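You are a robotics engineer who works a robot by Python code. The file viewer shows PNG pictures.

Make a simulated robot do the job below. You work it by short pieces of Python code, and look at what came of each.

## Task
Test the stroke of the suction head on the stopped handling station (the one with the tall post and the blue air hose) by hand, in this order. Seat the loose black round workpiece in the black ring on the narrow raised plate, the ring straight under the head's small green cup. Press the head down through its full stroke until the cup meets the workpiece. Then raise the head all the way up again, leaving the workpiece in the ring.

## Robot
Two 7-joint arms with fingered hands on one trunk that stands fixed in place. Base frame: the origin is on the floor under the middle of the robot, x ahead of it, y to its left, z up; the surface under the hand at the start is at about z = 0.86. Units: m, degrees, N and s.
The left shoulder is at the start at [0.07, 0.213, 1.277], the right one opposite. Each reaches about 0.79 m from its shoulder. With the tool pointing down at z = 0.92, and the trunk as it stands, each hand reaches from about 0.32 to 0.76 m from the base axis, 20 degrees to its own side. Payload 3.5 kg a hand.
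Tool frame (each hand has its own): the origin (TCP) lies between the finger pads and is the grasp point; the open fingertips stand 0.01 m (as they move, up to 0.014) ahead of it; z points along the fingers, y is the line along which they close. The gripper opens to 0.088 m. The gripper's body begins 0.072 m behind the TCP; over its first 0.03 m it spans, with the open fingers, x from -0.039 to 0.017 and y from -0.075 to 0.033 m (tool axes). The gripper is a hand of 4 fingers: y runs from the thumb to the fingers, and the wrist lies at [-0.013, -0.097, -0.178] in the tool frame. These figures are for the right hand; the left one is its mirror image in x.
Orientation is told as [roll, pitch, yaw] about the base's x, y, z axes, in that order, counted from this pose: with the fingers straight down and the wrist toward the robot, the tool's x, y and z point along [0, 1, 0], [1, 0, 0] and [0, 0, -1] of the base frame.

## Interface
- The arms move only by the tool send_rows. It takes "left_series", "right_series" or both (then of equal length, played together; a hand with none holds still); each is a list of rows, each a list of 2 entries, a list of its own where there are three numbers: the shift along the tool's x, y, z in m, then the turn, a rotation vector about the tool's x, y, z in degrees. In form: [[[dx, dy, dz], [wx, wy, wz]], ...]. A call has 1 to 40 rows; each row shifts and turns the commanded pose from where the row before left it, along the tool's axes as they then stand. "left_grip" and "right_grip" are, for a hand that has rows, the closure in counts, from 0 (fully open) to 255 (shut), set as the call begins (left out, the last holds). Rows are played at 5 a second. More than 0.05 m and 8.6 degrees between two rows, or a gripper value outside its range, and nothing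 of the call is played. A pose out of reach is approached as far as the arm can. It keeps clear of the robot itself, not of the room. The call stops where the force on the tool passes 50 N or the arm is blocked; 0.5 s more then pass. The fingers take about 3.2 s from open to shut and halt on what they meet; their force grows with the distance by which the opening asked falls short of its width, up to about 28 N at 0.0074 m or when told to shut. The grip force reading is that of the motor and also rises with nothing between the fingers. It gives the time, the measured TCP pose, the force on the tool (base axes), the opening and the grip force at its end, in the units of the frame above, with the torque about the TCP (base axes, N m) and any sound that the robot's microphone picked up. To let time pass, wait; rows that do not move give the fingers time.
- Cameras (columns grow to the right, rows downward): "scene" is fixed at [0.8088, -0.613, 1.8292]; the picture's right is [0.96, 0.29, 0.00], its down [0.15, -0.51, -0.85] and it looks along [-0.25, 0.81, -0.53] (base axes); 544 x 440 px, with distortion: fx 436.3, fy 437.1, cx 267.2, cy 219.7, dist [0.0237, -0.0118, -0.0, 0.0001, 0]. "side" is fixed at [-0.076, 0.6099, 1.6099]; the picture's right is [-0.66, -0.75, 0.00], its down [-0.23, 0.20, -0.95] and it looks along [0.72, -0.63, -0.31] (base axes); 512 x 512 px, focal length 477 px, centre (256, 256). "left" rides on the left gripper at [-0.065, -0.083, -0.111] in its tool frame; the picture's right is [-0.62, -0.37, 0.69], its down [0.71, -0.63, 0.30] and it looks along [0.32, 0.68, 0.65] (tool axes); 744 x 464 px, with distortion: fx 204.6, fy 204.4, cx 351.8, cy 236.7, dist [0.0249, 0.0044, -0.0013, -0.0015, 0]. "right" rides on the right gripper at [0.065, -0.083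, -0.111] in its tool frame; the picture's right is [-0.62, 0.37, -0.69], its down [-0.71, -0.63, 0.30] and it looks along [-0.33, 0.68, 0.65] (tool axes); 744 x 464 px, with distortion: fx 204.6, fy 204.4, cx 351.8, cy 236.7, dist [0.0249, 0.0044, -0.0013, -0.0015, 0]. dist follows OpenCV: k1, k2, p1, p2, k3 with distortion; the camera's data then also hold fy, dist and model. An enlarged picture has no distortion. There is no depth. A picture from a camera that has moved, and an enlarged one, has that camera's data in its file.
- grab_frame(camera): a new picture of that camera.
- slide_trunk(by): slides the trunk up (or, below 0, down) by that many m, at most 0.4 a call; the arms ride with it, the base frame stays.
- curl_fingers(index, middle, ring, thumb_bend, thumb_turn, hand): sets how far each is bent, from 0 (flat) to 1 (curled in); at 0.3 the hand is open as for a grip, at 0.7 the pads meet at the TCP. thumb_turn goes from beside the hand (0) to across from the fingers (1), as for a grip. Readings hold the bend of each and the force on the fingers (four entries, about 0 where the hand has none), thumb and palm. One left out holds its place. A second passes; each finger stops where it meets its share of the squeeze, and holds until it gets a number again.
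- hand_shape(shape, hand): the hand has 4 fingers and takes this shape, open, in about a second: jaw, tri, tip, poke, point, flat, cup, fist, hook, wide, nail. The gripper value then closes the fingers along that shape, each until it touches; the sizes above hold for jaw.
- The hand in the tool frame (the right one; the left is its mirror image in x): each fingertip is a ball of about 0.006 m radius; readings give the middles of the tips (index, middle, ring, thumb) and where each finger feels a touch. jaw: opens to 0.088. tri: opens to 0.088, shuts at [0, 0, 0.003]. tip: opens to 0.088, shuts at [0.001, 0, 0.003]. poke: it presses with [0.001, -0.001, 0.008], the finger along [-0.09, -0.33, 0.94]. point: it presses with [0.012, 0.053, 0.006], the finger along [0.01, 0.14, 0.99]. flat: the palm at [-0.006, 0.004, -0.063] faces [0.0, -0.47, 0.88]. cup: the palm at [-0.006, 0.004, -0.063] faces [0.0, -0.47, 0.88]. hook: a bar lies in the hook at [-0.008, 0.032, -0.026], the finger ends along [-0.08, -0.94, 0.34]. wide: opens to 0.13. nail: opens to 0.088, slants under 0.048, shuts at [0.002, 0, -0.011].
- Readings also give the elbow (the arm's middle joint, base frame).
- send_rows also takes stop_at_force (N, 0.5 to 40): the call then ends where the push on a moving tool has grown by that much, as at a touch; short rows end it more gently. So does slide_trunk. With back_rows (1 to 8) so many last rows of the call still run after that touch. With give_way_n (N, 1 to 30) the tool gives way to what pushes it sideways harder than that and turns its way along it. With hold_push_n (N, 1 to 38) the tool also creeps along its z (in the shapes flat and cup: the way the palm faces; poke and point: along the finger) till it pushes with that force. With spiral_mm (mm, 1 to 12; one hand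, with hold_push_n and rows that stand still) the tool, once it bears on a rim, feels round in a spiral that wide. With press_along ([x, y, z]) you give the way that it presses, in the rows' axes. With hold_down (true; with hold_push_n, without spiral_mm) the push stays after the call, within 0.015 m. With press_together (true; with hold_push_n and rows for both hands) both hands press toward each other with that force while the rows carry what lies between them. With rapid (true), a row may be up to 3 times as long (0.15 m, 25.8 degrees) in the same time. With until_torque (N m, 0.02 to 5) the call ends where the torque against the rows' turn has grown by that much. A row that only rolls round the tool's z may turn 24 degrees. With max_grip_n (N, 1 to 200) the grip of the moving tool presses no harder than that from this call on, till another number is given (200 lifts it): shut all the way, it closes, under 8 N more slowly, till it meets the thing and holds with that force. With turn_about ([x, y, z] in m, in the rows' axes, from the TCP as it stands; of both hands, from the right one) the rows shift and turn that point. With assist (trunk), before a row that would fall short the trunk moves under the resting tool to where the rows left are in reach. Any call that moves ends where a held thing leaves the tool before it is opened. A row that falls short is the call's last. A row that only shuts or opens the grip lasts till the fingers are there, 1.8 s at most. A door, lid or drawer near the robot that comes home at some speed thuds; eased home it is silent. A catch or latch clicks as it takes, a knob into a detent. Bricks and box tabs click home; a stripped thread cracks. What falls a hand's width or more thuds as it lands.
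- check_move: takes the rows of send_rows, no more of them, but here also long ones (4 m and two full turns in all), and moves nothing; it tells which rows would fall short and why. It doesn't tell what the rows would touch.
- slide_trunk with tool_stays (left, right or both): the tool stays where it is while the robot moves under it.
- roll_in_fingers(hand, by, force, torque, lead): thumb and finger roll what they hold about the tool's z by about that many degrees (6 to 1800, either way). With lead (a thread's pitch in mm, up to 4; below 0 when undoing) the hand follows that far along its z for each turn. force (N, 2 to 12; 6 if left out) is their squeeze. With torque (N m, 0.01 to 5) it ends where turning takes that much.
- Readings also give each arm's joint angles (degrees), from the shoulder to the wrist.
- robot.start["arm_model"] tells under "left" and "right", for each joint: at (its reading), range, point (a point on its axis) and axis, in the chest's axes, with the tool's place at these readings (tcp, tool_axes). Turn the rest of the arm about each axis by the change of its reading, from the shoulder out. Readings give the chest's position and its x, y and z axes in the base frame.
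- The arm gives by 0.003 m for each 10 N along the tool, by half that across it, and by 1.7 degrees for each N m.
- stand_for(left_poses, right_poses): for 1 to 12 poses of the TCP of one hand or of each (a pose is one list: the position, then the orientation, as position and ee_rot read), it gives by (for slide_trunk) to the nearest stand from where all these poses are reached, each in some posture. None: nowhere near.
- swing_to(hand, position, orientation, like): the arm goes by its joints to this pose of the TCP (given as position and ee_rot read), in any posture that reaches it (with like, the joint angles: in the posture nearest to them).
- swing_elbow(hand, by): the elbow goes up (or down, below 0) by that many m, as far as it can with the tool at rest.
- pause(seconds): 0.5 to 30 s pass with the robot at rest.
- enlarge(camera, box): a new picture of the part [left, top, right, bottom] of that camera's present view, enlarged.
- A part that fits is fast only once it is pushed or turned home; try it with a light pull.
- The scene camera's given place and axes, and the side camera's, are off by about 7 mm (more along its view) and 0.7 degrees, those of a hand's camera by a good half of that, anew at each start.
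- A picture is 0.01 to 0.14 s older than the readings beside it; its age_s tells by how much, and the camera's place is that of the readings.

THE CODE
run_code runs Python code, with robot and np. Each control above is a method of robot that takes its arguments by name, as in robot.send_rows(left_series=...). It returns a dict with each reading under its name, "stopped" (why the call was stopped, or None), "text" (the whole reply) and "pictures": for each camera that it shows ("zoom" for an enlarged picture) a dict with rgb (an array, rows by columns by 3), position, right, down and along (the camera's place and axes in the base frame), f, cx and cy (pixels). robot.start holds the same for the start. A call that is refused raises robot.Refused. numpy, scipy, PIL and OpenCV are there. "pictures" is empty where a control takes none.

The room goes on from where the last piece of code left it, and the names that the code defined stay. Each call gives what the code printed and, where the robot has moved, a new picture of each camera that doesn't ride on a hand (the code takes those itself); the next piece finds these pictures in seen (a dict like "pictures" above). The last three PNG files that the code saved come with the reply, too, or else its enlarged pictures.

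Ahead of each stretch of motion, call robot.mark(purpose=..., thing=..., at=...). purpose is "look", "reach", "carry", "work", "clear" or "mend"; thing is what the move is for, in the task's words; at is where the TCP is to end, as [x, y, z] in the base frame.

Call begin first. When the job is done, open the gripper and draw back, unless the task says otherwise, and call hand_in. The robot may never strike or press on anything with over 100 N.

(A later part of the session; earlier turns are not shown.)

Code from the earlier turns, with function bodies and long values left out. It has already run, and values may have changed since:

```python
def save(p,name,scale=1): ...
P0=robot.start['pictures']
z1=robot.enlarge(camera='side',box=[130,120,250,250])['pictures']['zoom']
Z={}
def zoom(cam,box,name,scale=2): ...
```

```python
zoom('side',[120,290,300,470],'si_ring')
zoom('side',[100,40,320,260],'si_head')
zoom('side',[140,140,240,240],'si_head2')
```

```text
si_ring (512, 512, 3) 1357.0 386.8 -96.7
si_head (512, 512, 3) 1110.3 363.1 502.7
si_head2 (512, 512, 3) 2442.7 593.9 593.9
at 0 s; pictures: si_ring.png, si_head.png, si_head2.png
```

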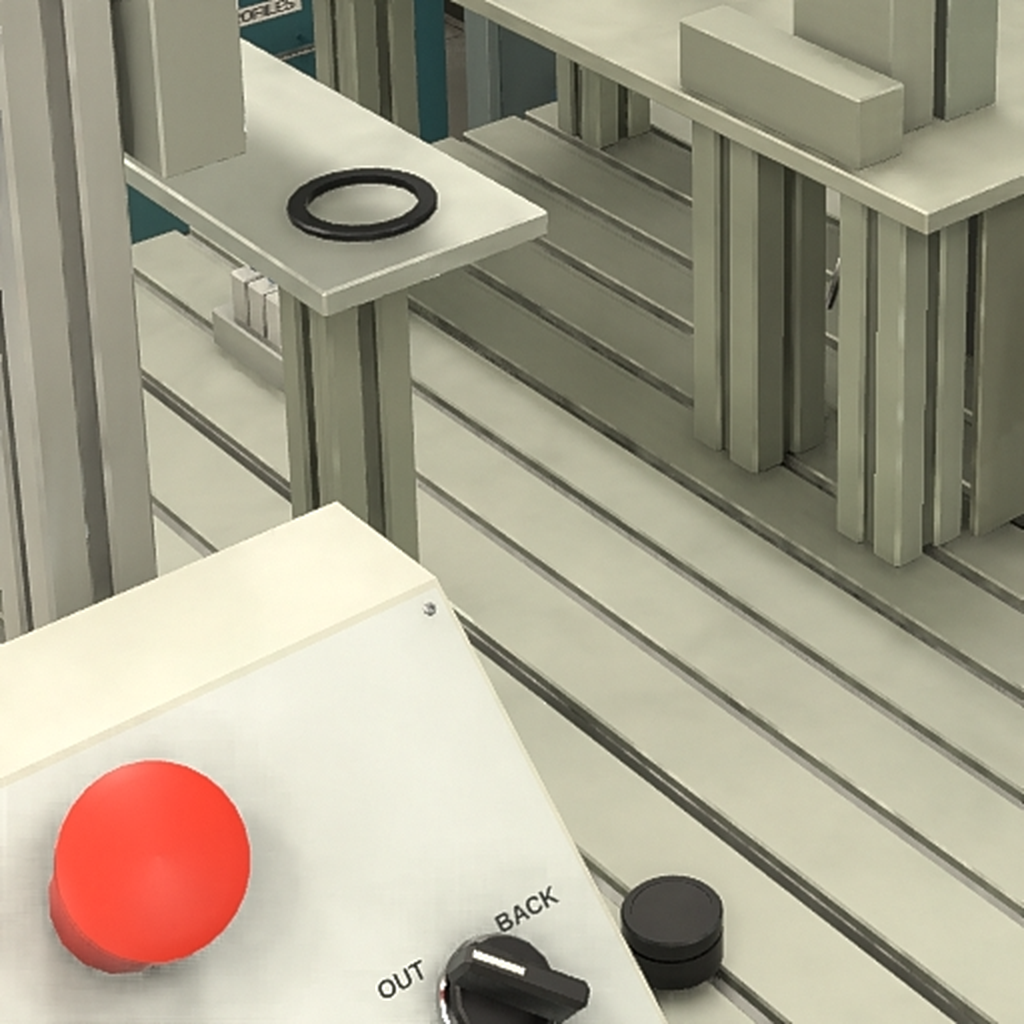

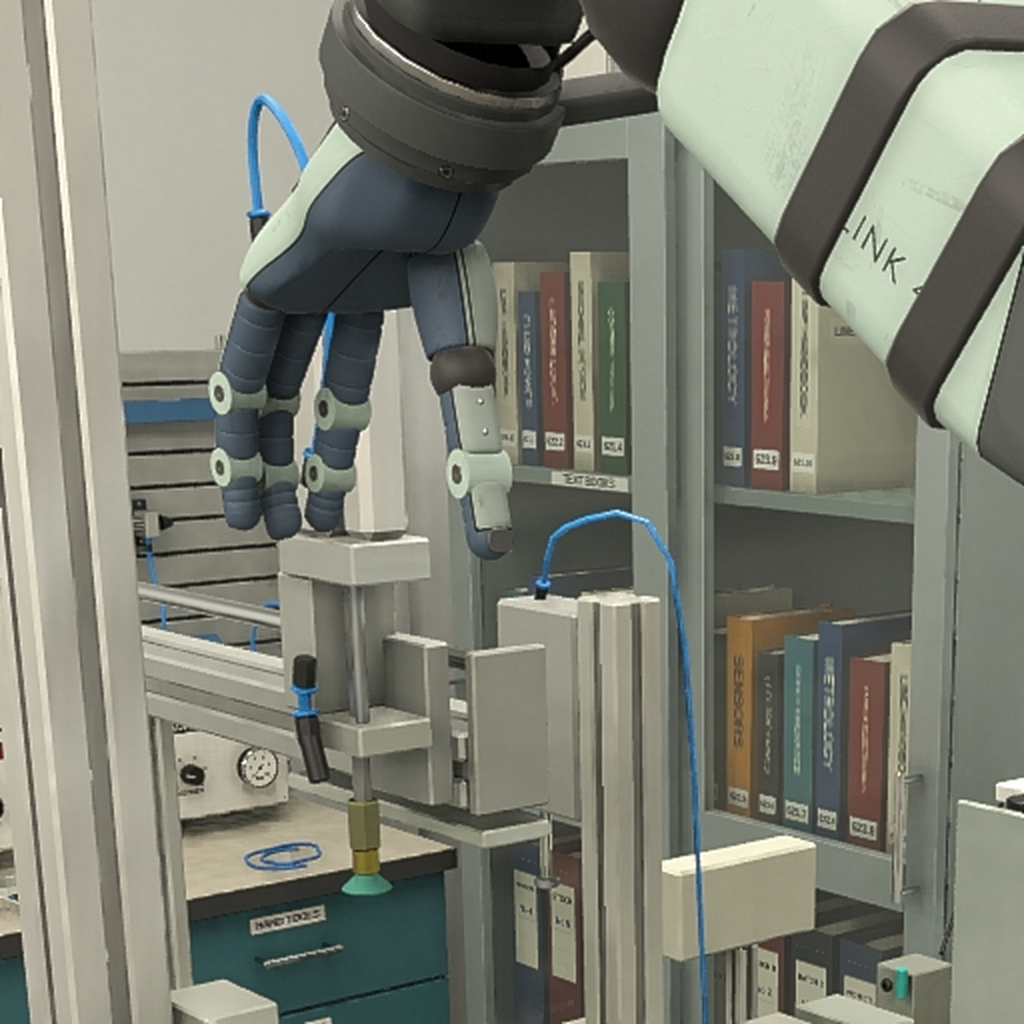

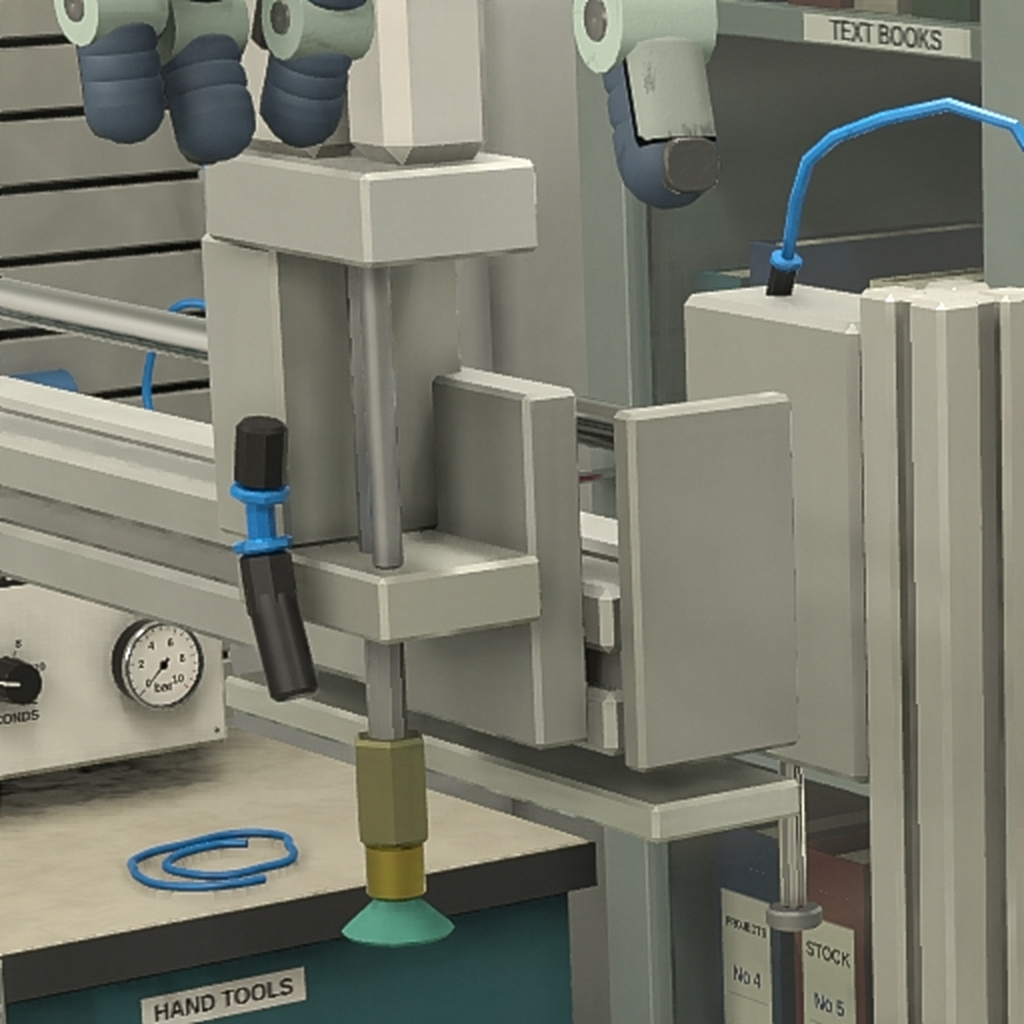

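```python
from scipy.spatial.transform import Rotation as Rot
from scipy.optimize import least_squares
np.set_printoptions(precision=4,suppress=True,linewidth=150)
def camof(n): return {'sc':'scene','si':'side','l':'left','r':'right'}[n.split('_')[0]]
CORR={c:np.zeros(6) for c in ['scene','side','left','right']}
def camRT(n,corr=None):
    z=Z[n]; c=(corr or CORR)[camof(n)]
    R=np.array([z['right'],z['down'],z['along']]).T
    U,_,Vt=np.linalg.svd(R); R=U@Vt
    return R@Rot.from_rotvec(c[3:]).as_matrix(), np.array(z['position'])+R@c[:3]
def proj(n,X,corr=None):
    z=Z[n]; R,t=camRT(n,corr); q=(np.asarray(X)-t)@R
    s=z['scale']
    return np.stack([(z['f']*q[...,0]/q[...,2]+z['cx'])*s,(z['f']*q[...,1]/q[...,2]+z['cy'])*s],-1)
def ray(n,uv,corr=None):
    z=Z[n]; R,t=camRT(n,corr); s=z['scale']
    d=R@np.array([(uv[0]/s-z['cx'])/z['f'],(uv[1]/s-z['cy'])/z['f'],1]); return t,d/np.linalg.norm(d)
def tri(obs,corr=None):
    A=np.zeros((3,3));b=np.zeros(3)
    for n,uv in obs.items():
        t,d=ray(n,uv,corr); M=np.eye(3)-np.outer(d,d); A+=M;b+=M@t
    return np.linalg.solve(A,b)
def onplane(n,uv,val,ax=2):
    t,d=ray(n,uv); return t+d*(val-t[ax])/d[ax]
OBS={
'ring':dict(sc_ring=(746,221),l_ring=(471,271),r_ring=(961,201),si_ring=(362,201)),
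'wp':dict(sc_ring=(208,673),l_ring=(1082,748),r_ring=(490,737),si_ring=(672,912)),
'pl_m':dict(sc_ring=(551,324),l_ring=(725,217),r_ring=(977,394),si_ring=(545,212)),
'pl_p':dict(sc_ring=(616,88),l_ring=(462,467),r_ring=(722,157),si_ring=(324,294)),
'screw':dict(sc_ring=(278,65),l_ring=(714,854),r_ring=(202,325),si_ring=(430,608)),
'cup':dict(l_head=(839,762),r_head=(548,661),si_head2=(398,930)),
'ub_p':dict(l_head=(526,455),r_head=(697,177),si_head2=(366,177)),
'ub_m':dict(l_head=(643,286),r_head=(813,345),si_head2=(533,161),sc_head=(436,503)),
'lb_p':dict(l_head=(714,669),r_head=(565,449),si_head2=(383,582)),
'lb_m':dict(l_head=(812,541),r_head=(667,572),si_head2=(537,560)),
'ep_p':dict(l_head=(829,396),r_head=(745,568),si_head2=(632,417)),
'ep_m':dict(l_head=(961,228),r_head=(848,703),si_head2=(789,398)),
}
for k,o in OBS.items():
    X=tri(o); print(k,X,[np.round(proj(n,X)-uv,1) for n,uv in o.items()])
def BA(OBS,extra=None):
    ks=list(OBS); cams=list(CORR)
    def un(x): return {c:x[6*i:6*i+6] for i,c in enumerate(cams)},{k:x[24+3*i:27+3*i] for i,k in enumerate(ks)}
    def res(x):
        co,pt=un(x); r=[]
        for k in ks:
            for n,uv in OBS[k].items(): r+=list((proj(n,pt[k],co)-uv)/1.5)
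        for c in cams:
            s=1 if c in('scene','side') else .6
            r+=list(co[c][:3]/(np.array([.004,.004,.006])*s))+list(co[c][3:]/(np.radians(.4)*s))
        if extra: r+=list(extra(co,pt))
        return np.array(r)
    x0=np.concatenate([np.zeros(24)]+[tri(OBS[k]) for k in ks])
    s=least_squares(res,x0,x_scale=0.01); co,pt=un(s.x); print('cost',s.cost)
    return co,pt
co,PT=BA(OBS); CORR.update(co)
for c in co: print(c,co[c][:3],np.degrees(co[c][3:]))
for k,X in PT.items(): print(k,X,[np.round(proj(n,X)-uv,1) for n,uv in OBS[k].items()])
```

```text
ring [0.7627 0.0934 1.1376] [array([-10.9,  11.1]), array([-9.4, 13.5]), array([6.8, 4.6]), array([ -4.4, -10.7])]
wp [0.6003 0.0729 0.8912] [array([-10.5,  13.5]), array([-5.1, 14.8]), array([ 3.4, -1.2]), array([ -6.6, -13.5])]
pl_m [0.7148 0.0402 1.1335] [array([-9.7, 10.9]), array([-6.3, 14.8]), array([5.5, 2.8]), array([ -5.6, -11. ])]
pl_p [0.7143 0.142  1.1339] [array([-11. ,  13.8]), array([-6.6, 14.1]), array([7.1, 1.4]), array([ -5.5, -12.8])]
screw [0.5935 0.1803 1.0783] [array([-8.9, 13.1]), array([-5.5, 16.2]), array([7.7, 1.4]), array([ -7. , -14.7])]
cup [0.7621 0.0928 1.3558] [array([-3.4, 12.4]), array([ 4.4, 13.1]), array([ -4.9, -17. ])]
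ub_p [0.7306 0.11   1.5119] [array([-4.9, 12.6]), array([-0.1, 21. ]), array([ -1.5, -19.2])]
ub_m [0.733  0.0722 1.5115] [array([-8.8, 13.5]), array([ 5.7, 16.4]), array([ -8. , -15.7]), array([-5. ,  2.8])]
lb_p [0.7359 0.1078 1.4334] [array([-4.1, 12.2]), array([ 3.1, 15.8]), array([ -3. , -17.2])]
lb_m [0.7367 0.0719 1.4335] [array([-3.8, 13. ]), array([ 1.9, 15. ]), array([ -4.6, -18. ])]
ep_p [0.7269 0.0548 1.4613] [array([-2.1, 13.3]), array([ 0.9, 14.3]), array([ -5.5, -18.2])]
ep_m [0.7271 0.0157 1.4608] [array([-3.5, 13.6]), array([ 0.1, 12. ]), array([ -4.5, -15.8])]
cost 16.523399313043985
scene [ 0.0001 -0.0034 -0.003 ] [-0.59   -0.0819  0.0957]
side [-0.0019 -0.0027  0.0014] [-0.0507 -0.0362  0.0054]
left [-0.0006  0.0017 -0.0005] [-0.2446 -0.1147 -0.0171]
right [-0.0002  0.0019  0.005 ] [-0.0758  0.0265  0.1787]
ring [0.7654 0.0923 1.1333] [array([-1.1, -0.3]), array([-2.2,  0.3]), array([1.3, 0.7]), array([0.9, 1. ])]
wp [0.6027 0.0712 0.8851] [array([ 0.6, -0.3]), array([ 0.5, -0.1]), array([-0.1,  0.1]), array([0. , 0.2])]
pl_m [0.7173 0.0388 1.1294] [array([ 0.5, -0.5]), array([0.8, 0.7]), array([ 0.9, -0.4]), array([0.1, 0.3])]
pl_p [0.7168 0.141  1.1296] [array([-1.3,  1.7]), array([ 0.3, -0.1]), array([ 0.1, -2.4]), array([ 0.2, -0.3])]
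screw [0.5957 0.1792 1.0737] [array([0.8, 0.5]), array([ 0.3, -0.8]), array([-1.1,  0.3]), array([-0.2, -0.5])]
cup [0.7654 0.0924 1.3534] [array([-0.1,  0.6]), array([-0.,  1.]), array([-0.3, -0.7])]
ub_p [0.7355 0.1094 1.5096] [array([-0.6, -0.5]), array([-1.2,  1.2]), array([-0.5, -0.7])]
ub_m [0.7353 0.0714 1.5095] [array([0.1, 0.5]), array([ 1.2, -1.1]), array([1.3, 1.5]), array([ 0.9, -1.6])]
lb_p [0.7399 0.1074 1.4311] [array([-0.7, -0.7]), array([-0.5,  0.1]), array([0.2, 0.4])]
lb_m [0.7406 0.0712 1.431 ] [array([-0.3,  0.1]), array([-0.5,  1.2]), array([-0.4, -0.7])]
ep_p [0.731  0.0538 1.4589] [array([1.6, 0. ]), array([-0. ,  0.1]), array([-1.3, -0.7])]
ep_m [0.7312 0.0145 1.4584] [array([ 0., -0.]), array([ 0.4, -0.9]), array([0.4, 0.6])]
at 0 s; pictures: none, as the robot has not moved
```

```python
zoom('scene',[320,145,420,230],'sc_h2')
zoom('left',[250,0,460,170],'l_h2')
zoom('right',[170,0,390,200],'r_h2')
```

```text
sc_h2 (442, 544, 3) 2272.0 -262.2 388.0
l_h2 (462, 744, 3) 585.1 362.1 650.2
r_h2 (462, 744, 3) 493.1 539.3 547.6
at 0 s; pictures: sc_h2.png, l_h2.png, r_h2.png
```

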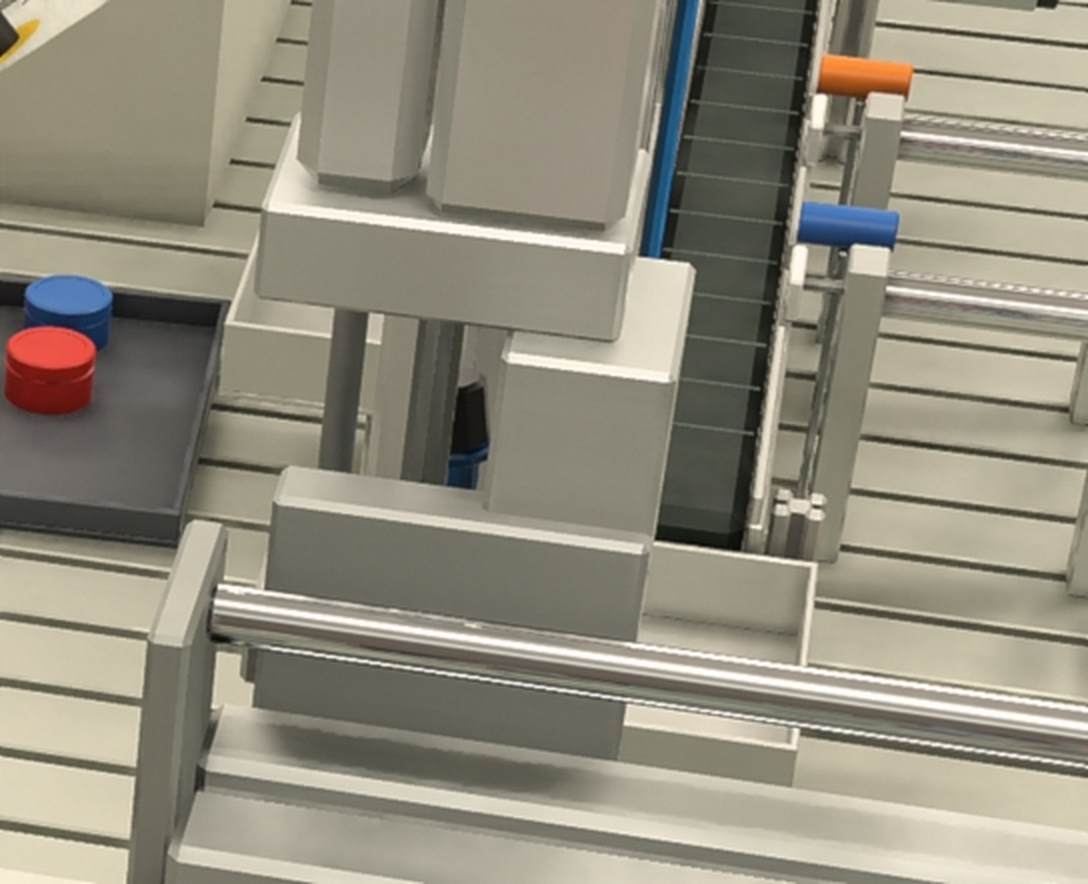

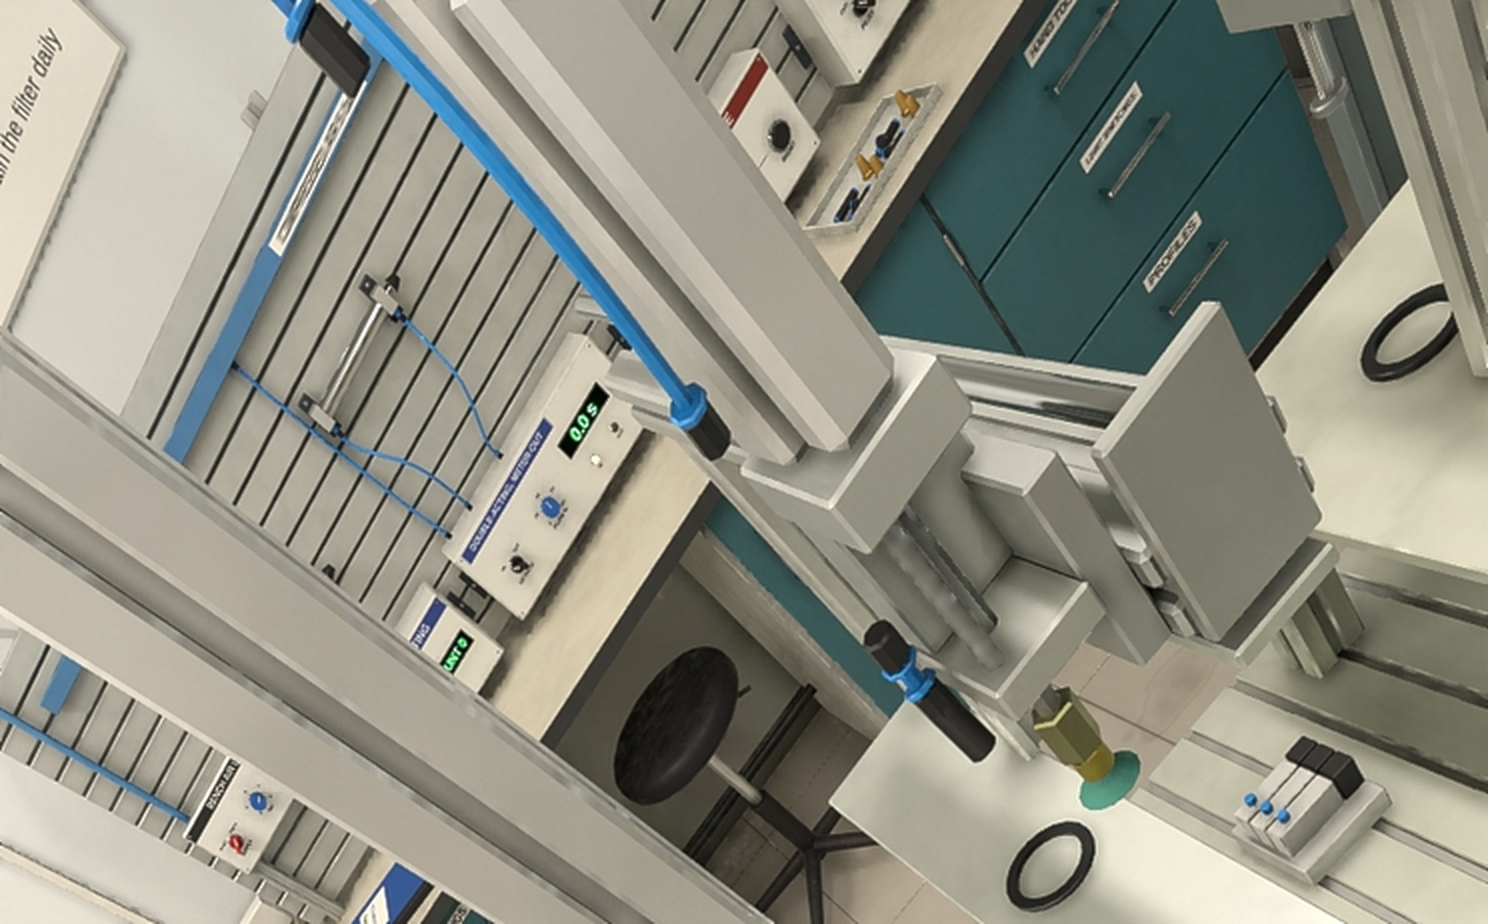

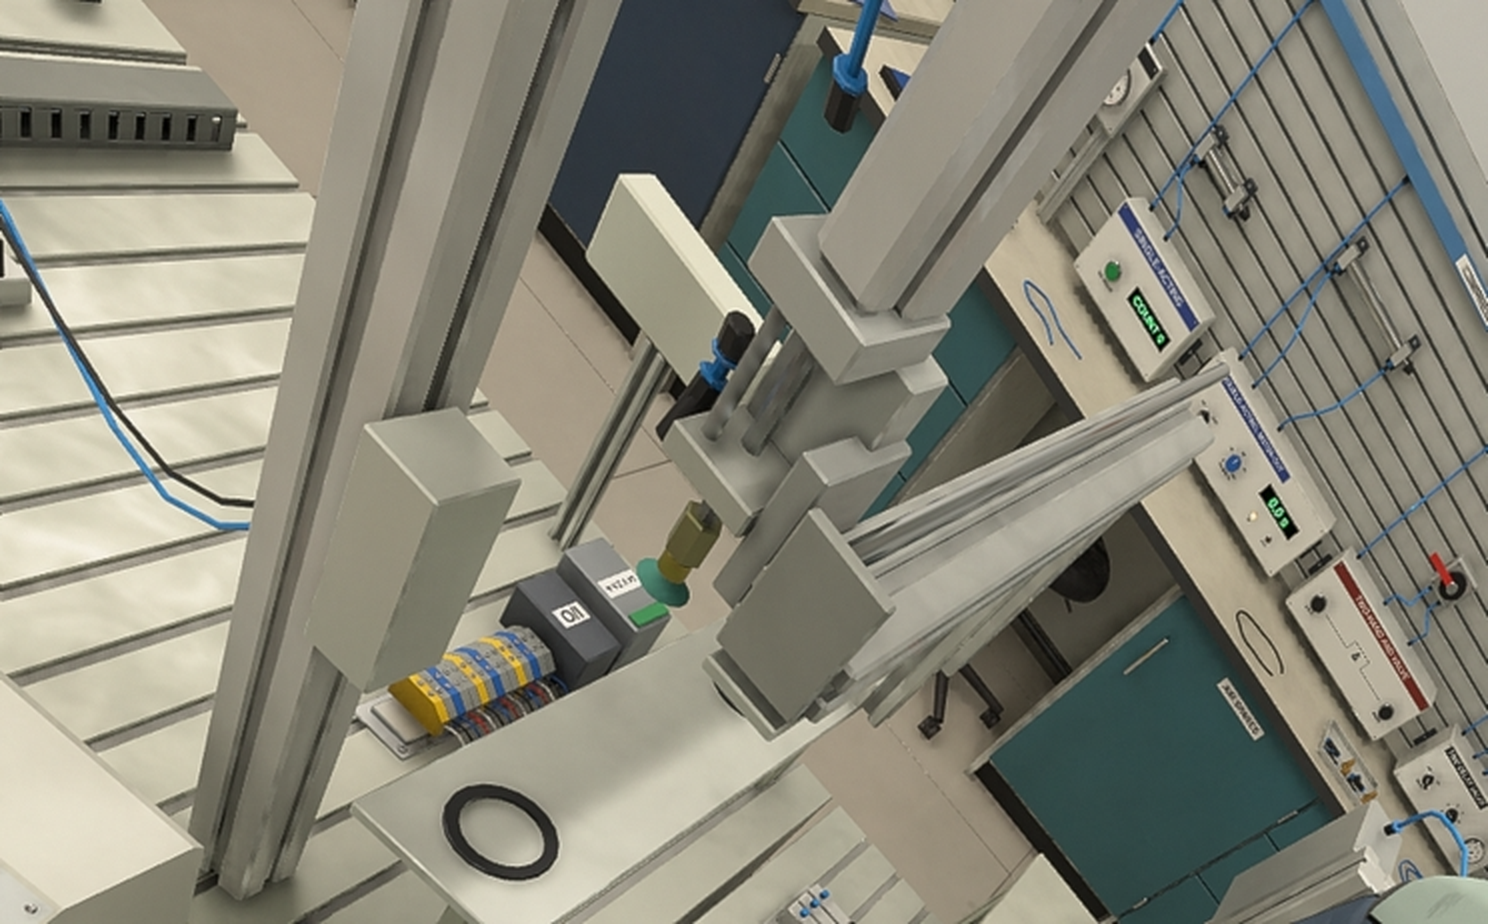

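```python
def T(name,**o):
    X=tri(o); print(name,X,[np.round(proj(n,X)-uv,1) for n,uv in o.items()]); return X
T('round rod base',l_head=(708,630),r_head=(612,464),si_head2=(388,565))
T('hex rod base',l_head=(703,585),r_head=(665,482))
T('lb bottom p',l_head=(733,694),r_head=(548,482),si_head2=(385,642))
T('lb bottom m',l_head=(831,570),r_head=(650,600),si_head2=(539,616))
T('ub bottom p',l_head=(568,504),r_head=(662,238),si_head2=(368,265))
T('carr top p',l_head=(743,436),r_head=(735,490),si_head2=(527,400))
T('carr top m',l_head=(777,392),r_head=(767,530),si_head2=(573,392))
T('carr bot p',l_head=(878,631),r_head=(615,665),si_head2=(538,745))
T('beam plate p',l_head=(985,625),r_head=(607,762),si_head2=(655,808))
T('fit top',l_head=(578,595),r_head=(650,313),si_head2=(261,422))
T('fit bot',l_head=(698,730),r_head=(549,462),si_head2=(295,694))
T('hose end',l_head=(400,392),r_head=(778,52))
T('postblock top -x -y',r_head=(246,556),si_head=(234,1018))
T('postblock top -x +y',r_head=(153,452),si_head=(172,994))
T('postblock bot',r_head=(152,808),si_ring=(245,152))
T('panel top back',sc_ring=(474,112),l_ring=(550,677),r_ring=(474,226),si_ring=(336,502))
T('panel bottom back',sc_ring=(464,530),r_ring=(430,455))
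T('post foot',sc_ring=(683,520),r_ring=(541,312))
T('leg foot',sc_ring=(709,860),r_ring=(865,503),l_ring=(703,478))
def circ(c,r,n=60):
    a=np.linspace(0,2*np.pi,n); return np.array(c)+r*np.stack([np.cos(a),np.sin(a),0*a],1)
for n,pts in dict(sc_ring=[(672,215),(820,228),(647,215),(845,230)],l_ring=[(399,290),(540,252),(376,295),(567,250)],r_ring=[(891,180),(1030,222)],si_ring=[(305,204),(419,200),(287,206),(438,200)]).items():
    print(n,[np.linalg.norm(onplane(n,p,PT['ring'][2])-PT['ring']).round(4) for p in pts])
for n,pts in dict(sc_ring=[(153,673),(265,676)],l_ring=[(1010,745),(1155,752)],r_ring=[(423,738),(557,735)],si_ring=[(621,913),(723,912)]).items():
    print(n,[np.linalg.norm(onplane(n,p,PT['wp'][2])-PT['wp']).round(4) for p in pts])
zoom('scene',[245,362,293,404],'sc_wp')
zoom('side',[215,430,261,476],'si_wp')
zoom('scene',[318,298,368,342],'sc_rg')
```

```text
round rod base [0.7502 0.1001 1.4324] [array([ 1.2, -0.3]), array([-0.2,  0.4]), array([-1.8, -1.3])]
hex rod base [0.7631 0.0915 1.4337] [array([0.6, 0.5]), array([ 0.5, -0.5])]
lb bottom p [0.741  0.1073 1.4193] [array([2. , 0.9]), array([ 0.9, -0.6]), array([-1.4, -1.1])]
lb bottom m [0.7415 0.0709 1.4197] [array([0.8, 0.2]), array([-0.2,  1.1]), array([-1.7, -1.6])]
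ub bottom p [0.7362 0.1095 1.4935] [array([0.4, 2.8]), array([1., 2.]), array([-0.4, -3. ])]
carr top p [0.7438 0.0697 1.4628] [array([0.1, 3.2]), array([1.2, 1.1]), array([ 0.1, -2.3])]
carr top m [0.744  0.0584 1.4629] [array([-0.8,  1.7]), array([0.5, 0.6]), array([ 0.9, -0.7])]
carr bot p [0.7446 0.0696 1.3923] [array([-1.2,  1.4]), array([0.6, 0.2]), array([ 1.6, -0. ])]
beam plate p [0.729  0.0522 1.3787] [array([-1.4, -1.9]), array([-1. , -1.1]), array([2.1, 2.6])]
fit top [0.7662 0.1164 1.4605] [array([-1.9,  3.8]), array([1.8, 2. ]), array([ 2.4, -1.5])]
fit bot [0.7595 0.1172 1.4079] [array([-1.2,  0.9]), array([-0.7,  4.4]), array([-1.9, -4. ])]
hose end [0.7562 0.1164 1.5323] [array([-0., -0.]), array([-0.,  0.])]
postblock top -x -y [0.7435 0.1721 1.3112] [array([  2.8, -13.8]), array([6.9, 6.7])]
postblock top -x +y [0.7356 0.2008 1.3265] [array([  5.2, -31.4]), array([14.7, 14.7])]
postblock bot [0.7304 0.1626 1.1893] [array([-0.1,  0.4]), array([-0.4, -0.3])]
panel top back [0.6671 0.1713 1.078 ] [array([1.6, 1.4]), array([ 3.4, -0.2]), array([-3.9, -0.4]), array([-1.9, -2. ])]
panel bottom back [0.6735 0.1715 0.8693] [array([ 3.2, -2.1]), array([-0.7,  3.5])]
post foot [0.7499 0.2009 0.8664] [array([-0.1,  0.1]), array([ 0. , -0.1])]
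leg foot [0.7826 0.0656 0.8614] [array([1.7, 1.4]), array([-6.4, -0.9]), array([ 1.4, -4.7])]
sc_ring [np.float64(0.0218), np.float64(0.0224), np.float64(0.0293), np.float64(0.0298)]
l_ring [np.float64(0.0224), np.float64(0.0216), np.float64(0.0301), np.float64(0.0295)]
r_ring [np.float64(0.0221), np.float64(0.0221)]
si_ring [np.float64(0.0227), np.float64(0.022), np.float64(0.0296), np.float64(0.0295)]
sc_ring [np.float64(0.0196), np.float64(0.0198)]
l_ring [np.float64(0.0201), np.float64(0.0192)]
r_ring [np.float64(0.0192), np.float64(0.0202)]
si_ring [np.float64(0.0196), np.float64(0.0196)]
sc_wp (442, 544, 3) 4632.5 253.0 -1504.5
si_wp (512, 512, 3) 5310.1 456.3 -1936.7
sc_rg (442, 544, 3) 4393.1 -489.5 -785.5
at 0 s; pictures: sc_wp.png, si_wp.png, sc_rg.png
```

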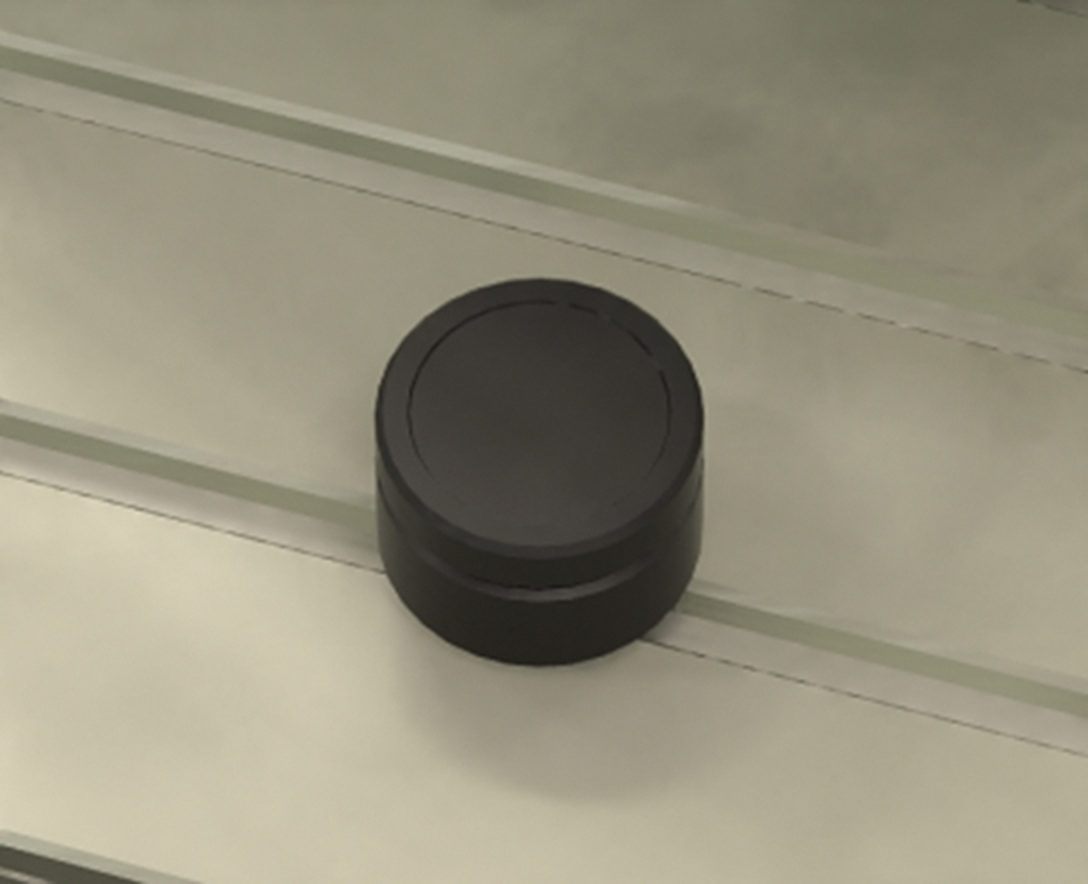

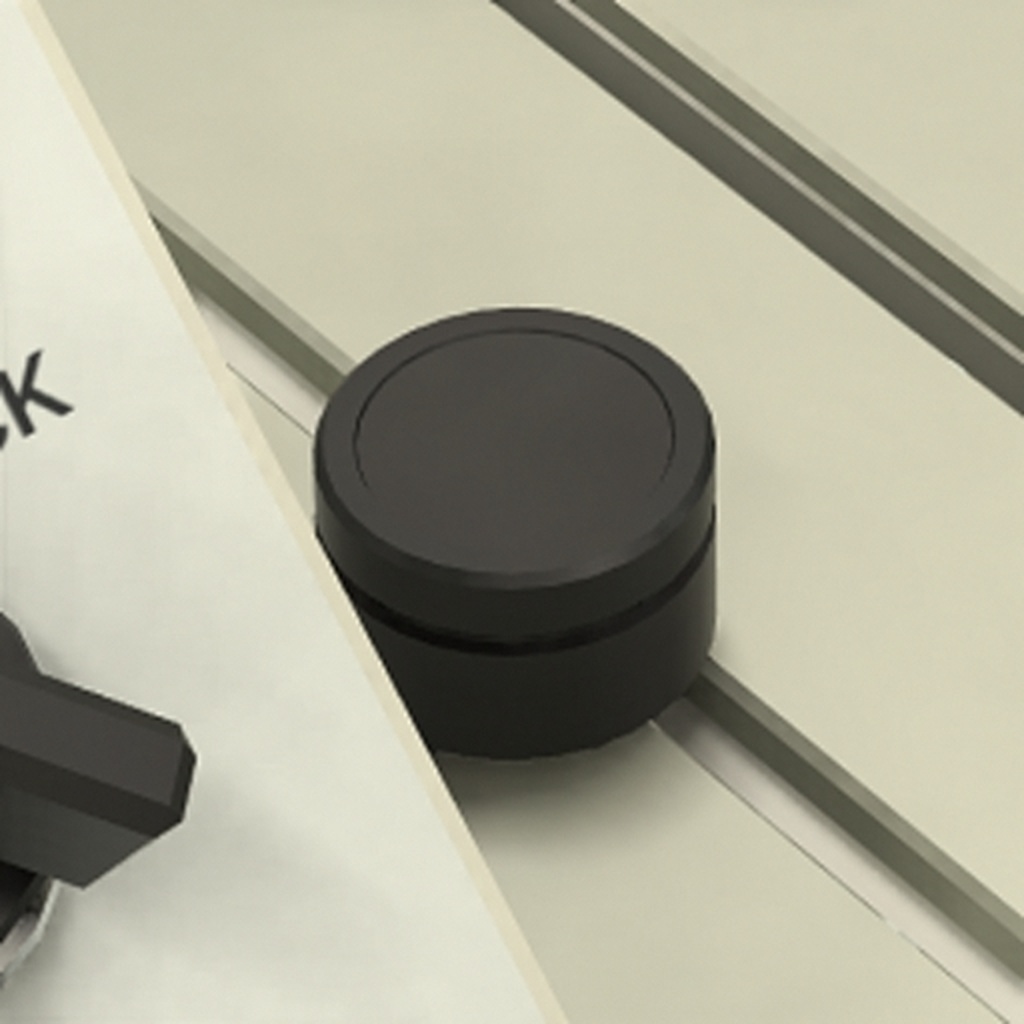

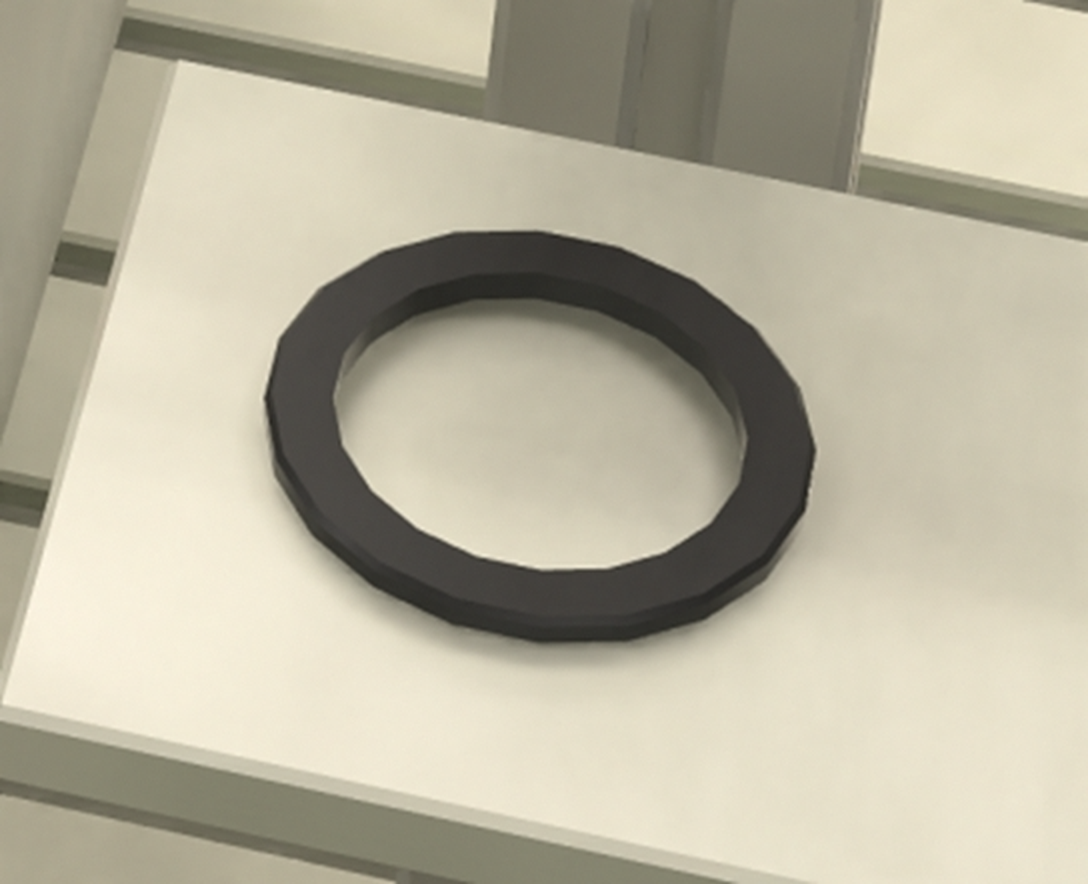

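```python
AM=robot.start['arm_model']
R0=np.array([[0,1,0],[1,0,0],[0,0,-1.]]).T
def Rof(rpy): return Rot.from_euler('xyz',rpy,degrees=True).as_matrix()@R0
def rpyof(R): return Rot.from_matrix(R@R0.T).as_euler('xyz',degrees=True)
last=robot.start
def fk(q,side='left',st=None):
    st=st or last; m=AM[side]; C=np.array(st['chest axes']).T; c=np.array(st['chest position'])
    R=np.eye(3); t=np.zeros(3); pts=[]
    for i in range(7):
        p=np.array(m['point'][i]); a=np.array(m['axis'][i]); a=a/np.linalg.norm(a)
        pts.append(c+C@(R@p+t))
        Ri=Rot.from_rotvec(a*np.radians(q[i]-m['at'][i])).as_matrix()
        t=R@(p-Ri@p)+t; R=R@Ri
    return c+C@(R@np.array(m['tcp'])+t), C@R@np.array(m['tool_axes']).T, np.array(pts)
def ik(p,R,q0,side='left',w=1e-4):
    rg=np.array(AM[side]['range']); q0=np.clip(q0,rg[:,0]+.5,rg[:,1]-.5)
    def f(q):
        a,b,_=fk(q,side); return np.concatenate([(a-p)*10,Rot.from_matrix(b@R.T).as_rotvec(),w*(q-q0)])
    s=least_squares(f,q0,bounds=(rg[:,0],rg[:,1])); return s.x,np.linalg.norm(s.fun[:6])
print(fk(last['left_joint angles']))
for pitch in [0,-8,-12,-15,-20,-25]:
    r=robot.stand_for(left_poses=[[0.7654,0.0923,1.143,0,pitch,-8],[0.7654,0.0923,1.17,0,pitch,-8]])
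    r2=robot.stand_for(left_poses=[[0.603,0.071,0.872,0,pitch,-8]])
    print(pitch,r['text'],'|',r2['text'])
print(Rof([0,-15,0]))
```

```text
(array([0.5031, 0.2327, 1.5491]), array([[ 0.0011,  1.    ,  0.0009],
       [ 1.    , -0.0011,  0.0003],
       [ 0.0003,  0.0009, -1.    ]]), array([[0.0707, 0.145 , 1.2774],
       [0.0707, 0.2125, 1.2773],
       [0.0903, 0.2166, 1.3636],
       [0.1642, 0.2275, 1.5584],
       [0.3431, 0.2413, 1.6915],
       [0.406 , 0.2454, 1.7269],
       [0.4392, 0.2454, 1.6829]]))
0 by: None | by: -0.1
-8 by: None | by: -0.1
-12 by: None | by: -0.1
-15 by: None | by: -0.1
-20 by: 0.0 | by: -0.1
-25 by: 0.0 | by: -0.1
[[ 0.      0.9659  0.2588]
 [ 1.      0.      0.    ]
 [ 0.      0.2588 -0.9659]]
at 0 s; pictures: scene, side
```

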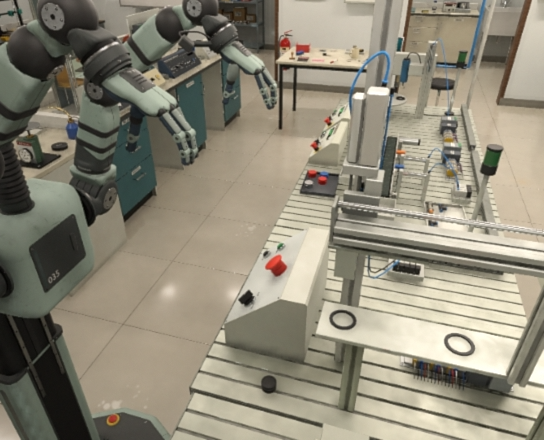

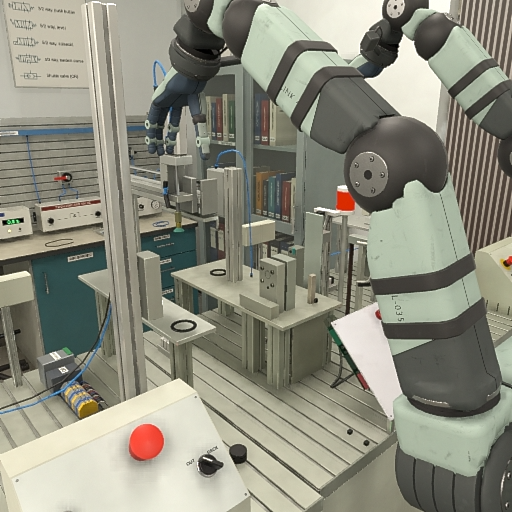

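```python
qn=np.array([50,5,0,60,0,-40,0.])
for pitch in [-10,-12,-15,-18,-20,-25,-30]:
    for nm,p in [('ring',[0.7654,0.0923,1.143]),('wp',[0.603,0.071,0.872])]:
        q,e=ik(np.array(p),Rof([0,pitch,-8]),qn); pts=fk(q)[2]
        print(pitch,nm,np.round(q,1),round(e,4),'elb',pts[3],'wr',pts[5],np.linalg.norm(pts[5]-pts[1]).round(3))
def pose(st,side='left'): return np.array(st[side+'_position']),Rof(st[side+'_ee_rot'])
def rows_from(p,R,poses):
    rows=[]
    for p2,R2 in poses:
        rows.append([list(map(float,R.T@(np.array(p2)-p))),list(map(float,np.degrees(Rot.from_matrix(R.T@R2).as_rotvec())))]); p,R=np.array(p2),R2
    return rows
p,R=pose(last)
for pitch in [-12,-15,-18,-22]:
    Rg=Rof([0,pitch,-8])
    W=[([0.56,0.09,1.2],Rg),([0.603,0.071,0.95],Rg),([0.603,0.071,0.872],Rg),([0.62,0.071,1.18],Rg),([0.7654,0.0923,1.17],Rg),([0.7654,0.0923,1.143],Rg)]
    print(pitch,robot.check_move(left_series=rows_from(p,R,W))['text'])
```

```text
-10 ring [110.2  -8.5   3.   35.2   0.8 -27.7   0.4] 0.0 elb [0.3544 0.1671 1.3507] wr [0.6421 0.1224 1.3013] 0.579
-10 wp [ 99.2 -11.4   8.9  79.    9.2  27.1   2.3] 0.0001 elb [0.3599 0.1494 1.2951] wr [0.4797 0.1011 1.0303] 0.491
-12 ring [112.1  -8.4   3.5  40.    1.  -22.9   0.2] 0.0 elb [0.3518 0.1677 1.3605] wr [0.6367 0.1232 1.2968] 0.573
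-12 wp [ 98.8 -11.3   9.1  79.8   9.5  30.3   2.3] 0.0001 elb [0.3601 0.1499 1.2931] wr [0.4743 0.1019 1.0258] 0.488
-15 ring [114.3  -8.1   4.3  45.7   1.3 -16.4  -0.1] 0.0 elb [0.3486 0.1686 1.3712] wr [0.6289 0.1243 1.2897] 0.565
-15 wp [ 98.  -11.1   9.3  80.8  10.   35.    2.3] 0.0001 elb [0.3605 0.1507 1.2893] wr [0.4665 0.103  1.0187] 0.485
-18 ring [115.9  -7.9   4.9  50.4   1.6 -10.3  -0.4] 0.0 elb [0.346  0.1696 1.3788] wr [0.6215 0.1253 1.2822] 0.558
-18 wp [ 97.1 -10.9   9.6  81.5  10.4  39.7   2.2] 0.0001 elb [0.3609 0.1518 1.2846] wr [0.4591 0.104  1.0112] 0.483
-20 ring [116.7  -7.7   5.3  53.    1.7  -6.4  -0.6] 0.0001 elb [0.3447 0.1703 1.3827] wr [0.6168 0.126  1.277 ] 0.553
-20 wp [ 96.4 -10.7   9.8  81.9  10.6  42.7   2. ] 0.0001 elb [0.3611 0.1527 1.281 ] wr [0.4544 0.1047 1.006 ] 0.482
-25 ring [118.   -7.2   6.1  58.6   2.    2.9  -1.1] 0.0001 elb [0.3424 0.1722 1.389 ] wr [0.6058 0.1275 1.2632] 0.542
-25 wp [ 94.3 -10.   10.4  82.2  10.9  50.1   1.1] 0.0001 elb [0.3617 0.1558 1.2706] wr [0.4434 0.1062 0.9922] 0.481
-30 ring [118.5  -6.8   6.7  62.9   2.2  11.6  -1.6] 0.0001 elb [0.3417 0.174  1.3915] wr [0.596  0.1289 1.2486] 0.533
-30 wp [91.9 -9.2 10.9 81.9 10.3 57.1 -0.5] 0.0001 elb [0.3619 0.1596 1.2583] wr [0.4336 0.1076 0.9776] 0.482
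-12 every row is in reach
left fingertips at the last pose, as now bent (base frame): [[0.812, 0.08, 1.152], [0.815, 0.094, 1.151], [0.816, 0.108, 1.154], [0.716, 0.099, 1.132]]
-15 every row is in reach
left fingertips at the last pose, as now bent (base frame): [[0.811, 0.08, 1.154], [0.814, 0.094, 1.153], [0.816, 0.108, 1.156], [0.717, 0.098, 1.129]]
-18 every row is in reach
left fingertips at the last pose, as now bent (base frame): [[0.811, 0.08, 1.157], [0.814, 0.094, 1.156], [0.815, 0.108, 1.159], [0.718, 0.098, 1.127]]
-22 every row is in reach
left fingertips at the last pose, as now bent (base frame): [[0.81, 0.08, 1.16], [0.813, 0.094, 1.159], [0.814, 0.108, 1.162], [0.719, 0.098, 1.124]]
at 0 s; pictures: scene, side
```

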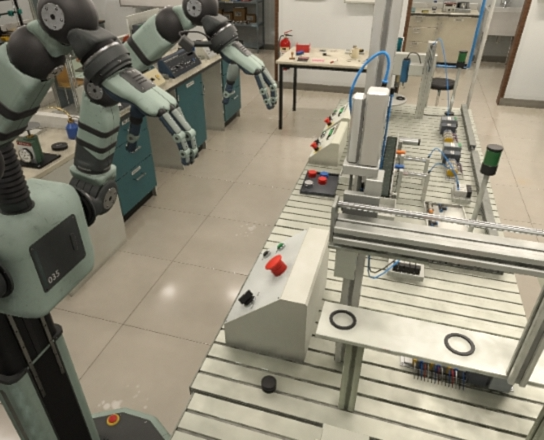

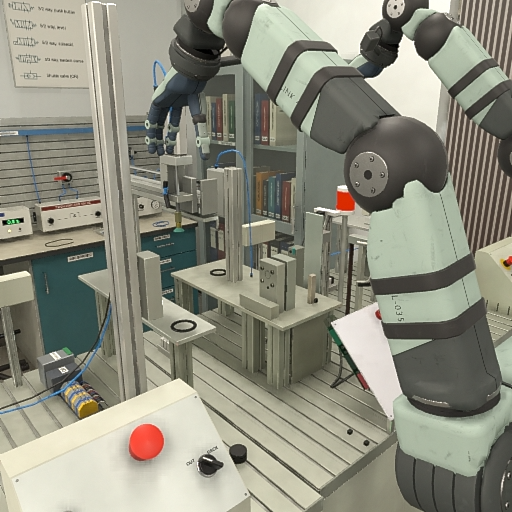

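```python
T('pb -x-y',r_h2=(437,503),l_ring=(97,235),si_head=(276,1003))
T('pb -x+y',r_h2=(366,425),l_ring=(10,333),si_head=(234,1018))
from scipy.interpolate import PchipInterpolator
from scipy.spatial.transform import Slerp
def path(p,R,W,vmax=0.04,wmax=6.5,nmin=3):
    P=np.array([p]+[w[0] for w in W],float); Rs=Rot.from_matrix([R]+[w[1] for w in W])
    d=[max(np.linalg.norm(P[i+1]-P[i])/vmax,np.degrees((Rs[i].inv()*Rs[i+1]).magnitude())/wmax,1e-3) for i in range(len(W))]
    s=np.concatenate([[0],np.cumsum(d)]); f=PchipInterpolator(s,P); sl=Slerp(s,Rs)
    n=max(nmin,int(np.ceil(s[-1]))+3)
    v=np.minimum(1,np.minimum(np.arange(1,n+1),np.arange(n,0,-1))/4.); u=np.cumsum(v)/v.sum()*s[-1]; u[-1]=s[-1]
    return [(f(x),sl(x).as_matrix()) for x in u]
p,R=pose(last)
for pitch in [-6,-8,-10]:
    Ra=Rof([0,pitch,0]);Rg=Rof([0,pitch,-6])
    W=[([0.58,0.075,1.2],Ra),([0.603,0.071,0.95],Ra),([0.603,0.071,0.878],Ra),([0.62,0.071,1.18],Ra),([0.768,0.0923,1.175],Rg),([0.768,0.0923,1.148],Rg)]
    print(pitch,robot.check_move(left_series=rows_from(p,R,W))['text'])
    print(ik(np.array([0.768,0.0923,1.175]),Rg,np.array([110,-8,3,35,0,-27,0.])))
for pitch in [-70,-80,-90]:
    Rh=Rof([0,pitch,-5])
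    W2=W+[([0.75,0.092,1.2],Rg),([0.68,0.09,1.3],Rof([0,-45,-5])),([0.69,0.085,1.425],Rh),([0.748,0.085,1.425],Rh),([0.748,0.085,1.22],Rh),([0.748,0.085,1.43],Rh)]
    print(pitch,robot.check_move(left_series=rows_from(p,R,W2))['text'])
    for z in [1.425,1.22]:
        q,e=ik(np.array([0.748,0.085,z]),Rh,np.array([110,-8,3,55,0,50,0.])); print(q.round(1),e,fk(q)[2][[3,5]])
```

```text
pb -x-y [0.7291 0.1627 1.3223] [array([-1. , -0.3]), array([-0.2, -1.7]), array([-0. ,  0.4])]
pb -x+y [0.7222 0.1916 1.3266] [array([-5.4,  4.5]), array([13.6, -6.6]), array([-11.5,  -6.6])]
-6 left hand would fall short: row 5, 6 (row 5: the arm is stretched; short by 0.006 m and 0.0 degrees; another posture of the arm reaches the last pose; with assist the robot looks for a place from which the rows are in reach)
left fingertips at the last pose, as now bent (base frame): [[0.815, 0.082, 1.152], [0.818, 0.095, 1.151], [0.819, 0.109, 1.154], [0.718, 0.097, 1.142]]
(array([101.861 ,  -9.3627,  -0.9037,  11.3304,   0.0589, -46.5558,   4.1211]), np.float64(0.01827937936413545))
-8 every row is in reach
left fingertips at the last pose, as now bent (base frame): [[0.815, 0.082, 1.153], [0.818, 0.095, 1.152], [0.819, 0.109, 1.155], [0.718, 0.097, 1.14]]
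(array([106.8458,  -9.3799,   1.5621,  21.5557,   2.0685, -40.1268,   1.9621]), np.float64(0.0001015982378917952))
-10 every row is in reach
left fingertips at the last pose, as now bent (base frame): [[0.815, 0.082, 1.155], [0.818, 0.095, 1.154], [0.819, 0.109, 1.157], [0.718, 0.097, 1.139]]
(array([111.0081,  -9.2336,   2.5941,  30.5209,   2.4073, -33.268 ,   1.7496]), np.float64(2.033131662807306e-05))
-70 every row is in reach
left fingertips at the last pose, as now bent (base frame): [[0.765, 0.077, 1.476], [0.767, 0.091, 1.476], [0.766, 0.105, 1.477], [0.731, 0.085, 1.383]]
[141.3  -7.   11.6  74.7   9.9  40.9   2.3] 2.3047880764293453e-05 [[0.2757 0.1705 1.4875]
 [0.5496 0.1151 1.3948]]
[118.1  -6.   12.6  77.    8.8  66.2  -1.7] 2.3187578612270723e-05 [[0.3423 0.175  1.3904]
 [0.5496 0.1151 1.1898]]
-80 every row is in reach
left fingertips at the last pose, as now bent (base frame): [[0.757, 0.078, 1.478], [0.759, 0.092, 1.479], [0.757, 0.106, 1.48], [0.739, 0.085, 1.381]]
[136.8  -6.2  12.8  74.3   9.8  55.    0.3] 2.274287292952688e-05 [[0.2917 0.1743 1.4714]
 [0.5579 0.1143 1.3605]]
[111.8  -6.8  10.9  71.5   5.7  77.   -3.6] 2.0246442432779492e-05 [[0.3528 0.1721 1.3595]
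 [0.5579 0.1143 1.1555]]
-90 every row is in reach
left fingertips at the last pose, as now bent (base frame): [[0.748, 0.079, 1.479], [0.751, 0.093, 1.48], [0.749, 0.107, 1.48], [0.748, 0.084, 1.38]]
[131.1  -6.1  12.5  70.7   7.6  67.1  -2.1] 2.102834635262719e-05 [[0.31   0.1747 1.4485]
 [0.5719 0.1131 1.3281]]
[104.3  -8.1   8.3  62.4   3.8  85.4  -4. ] 1.86155869675324e-05 [[0.3603 0.1665 1.3218]
 [0.5719 0.1131 1.1231]]
at 0 s; pictures: scene, side
```

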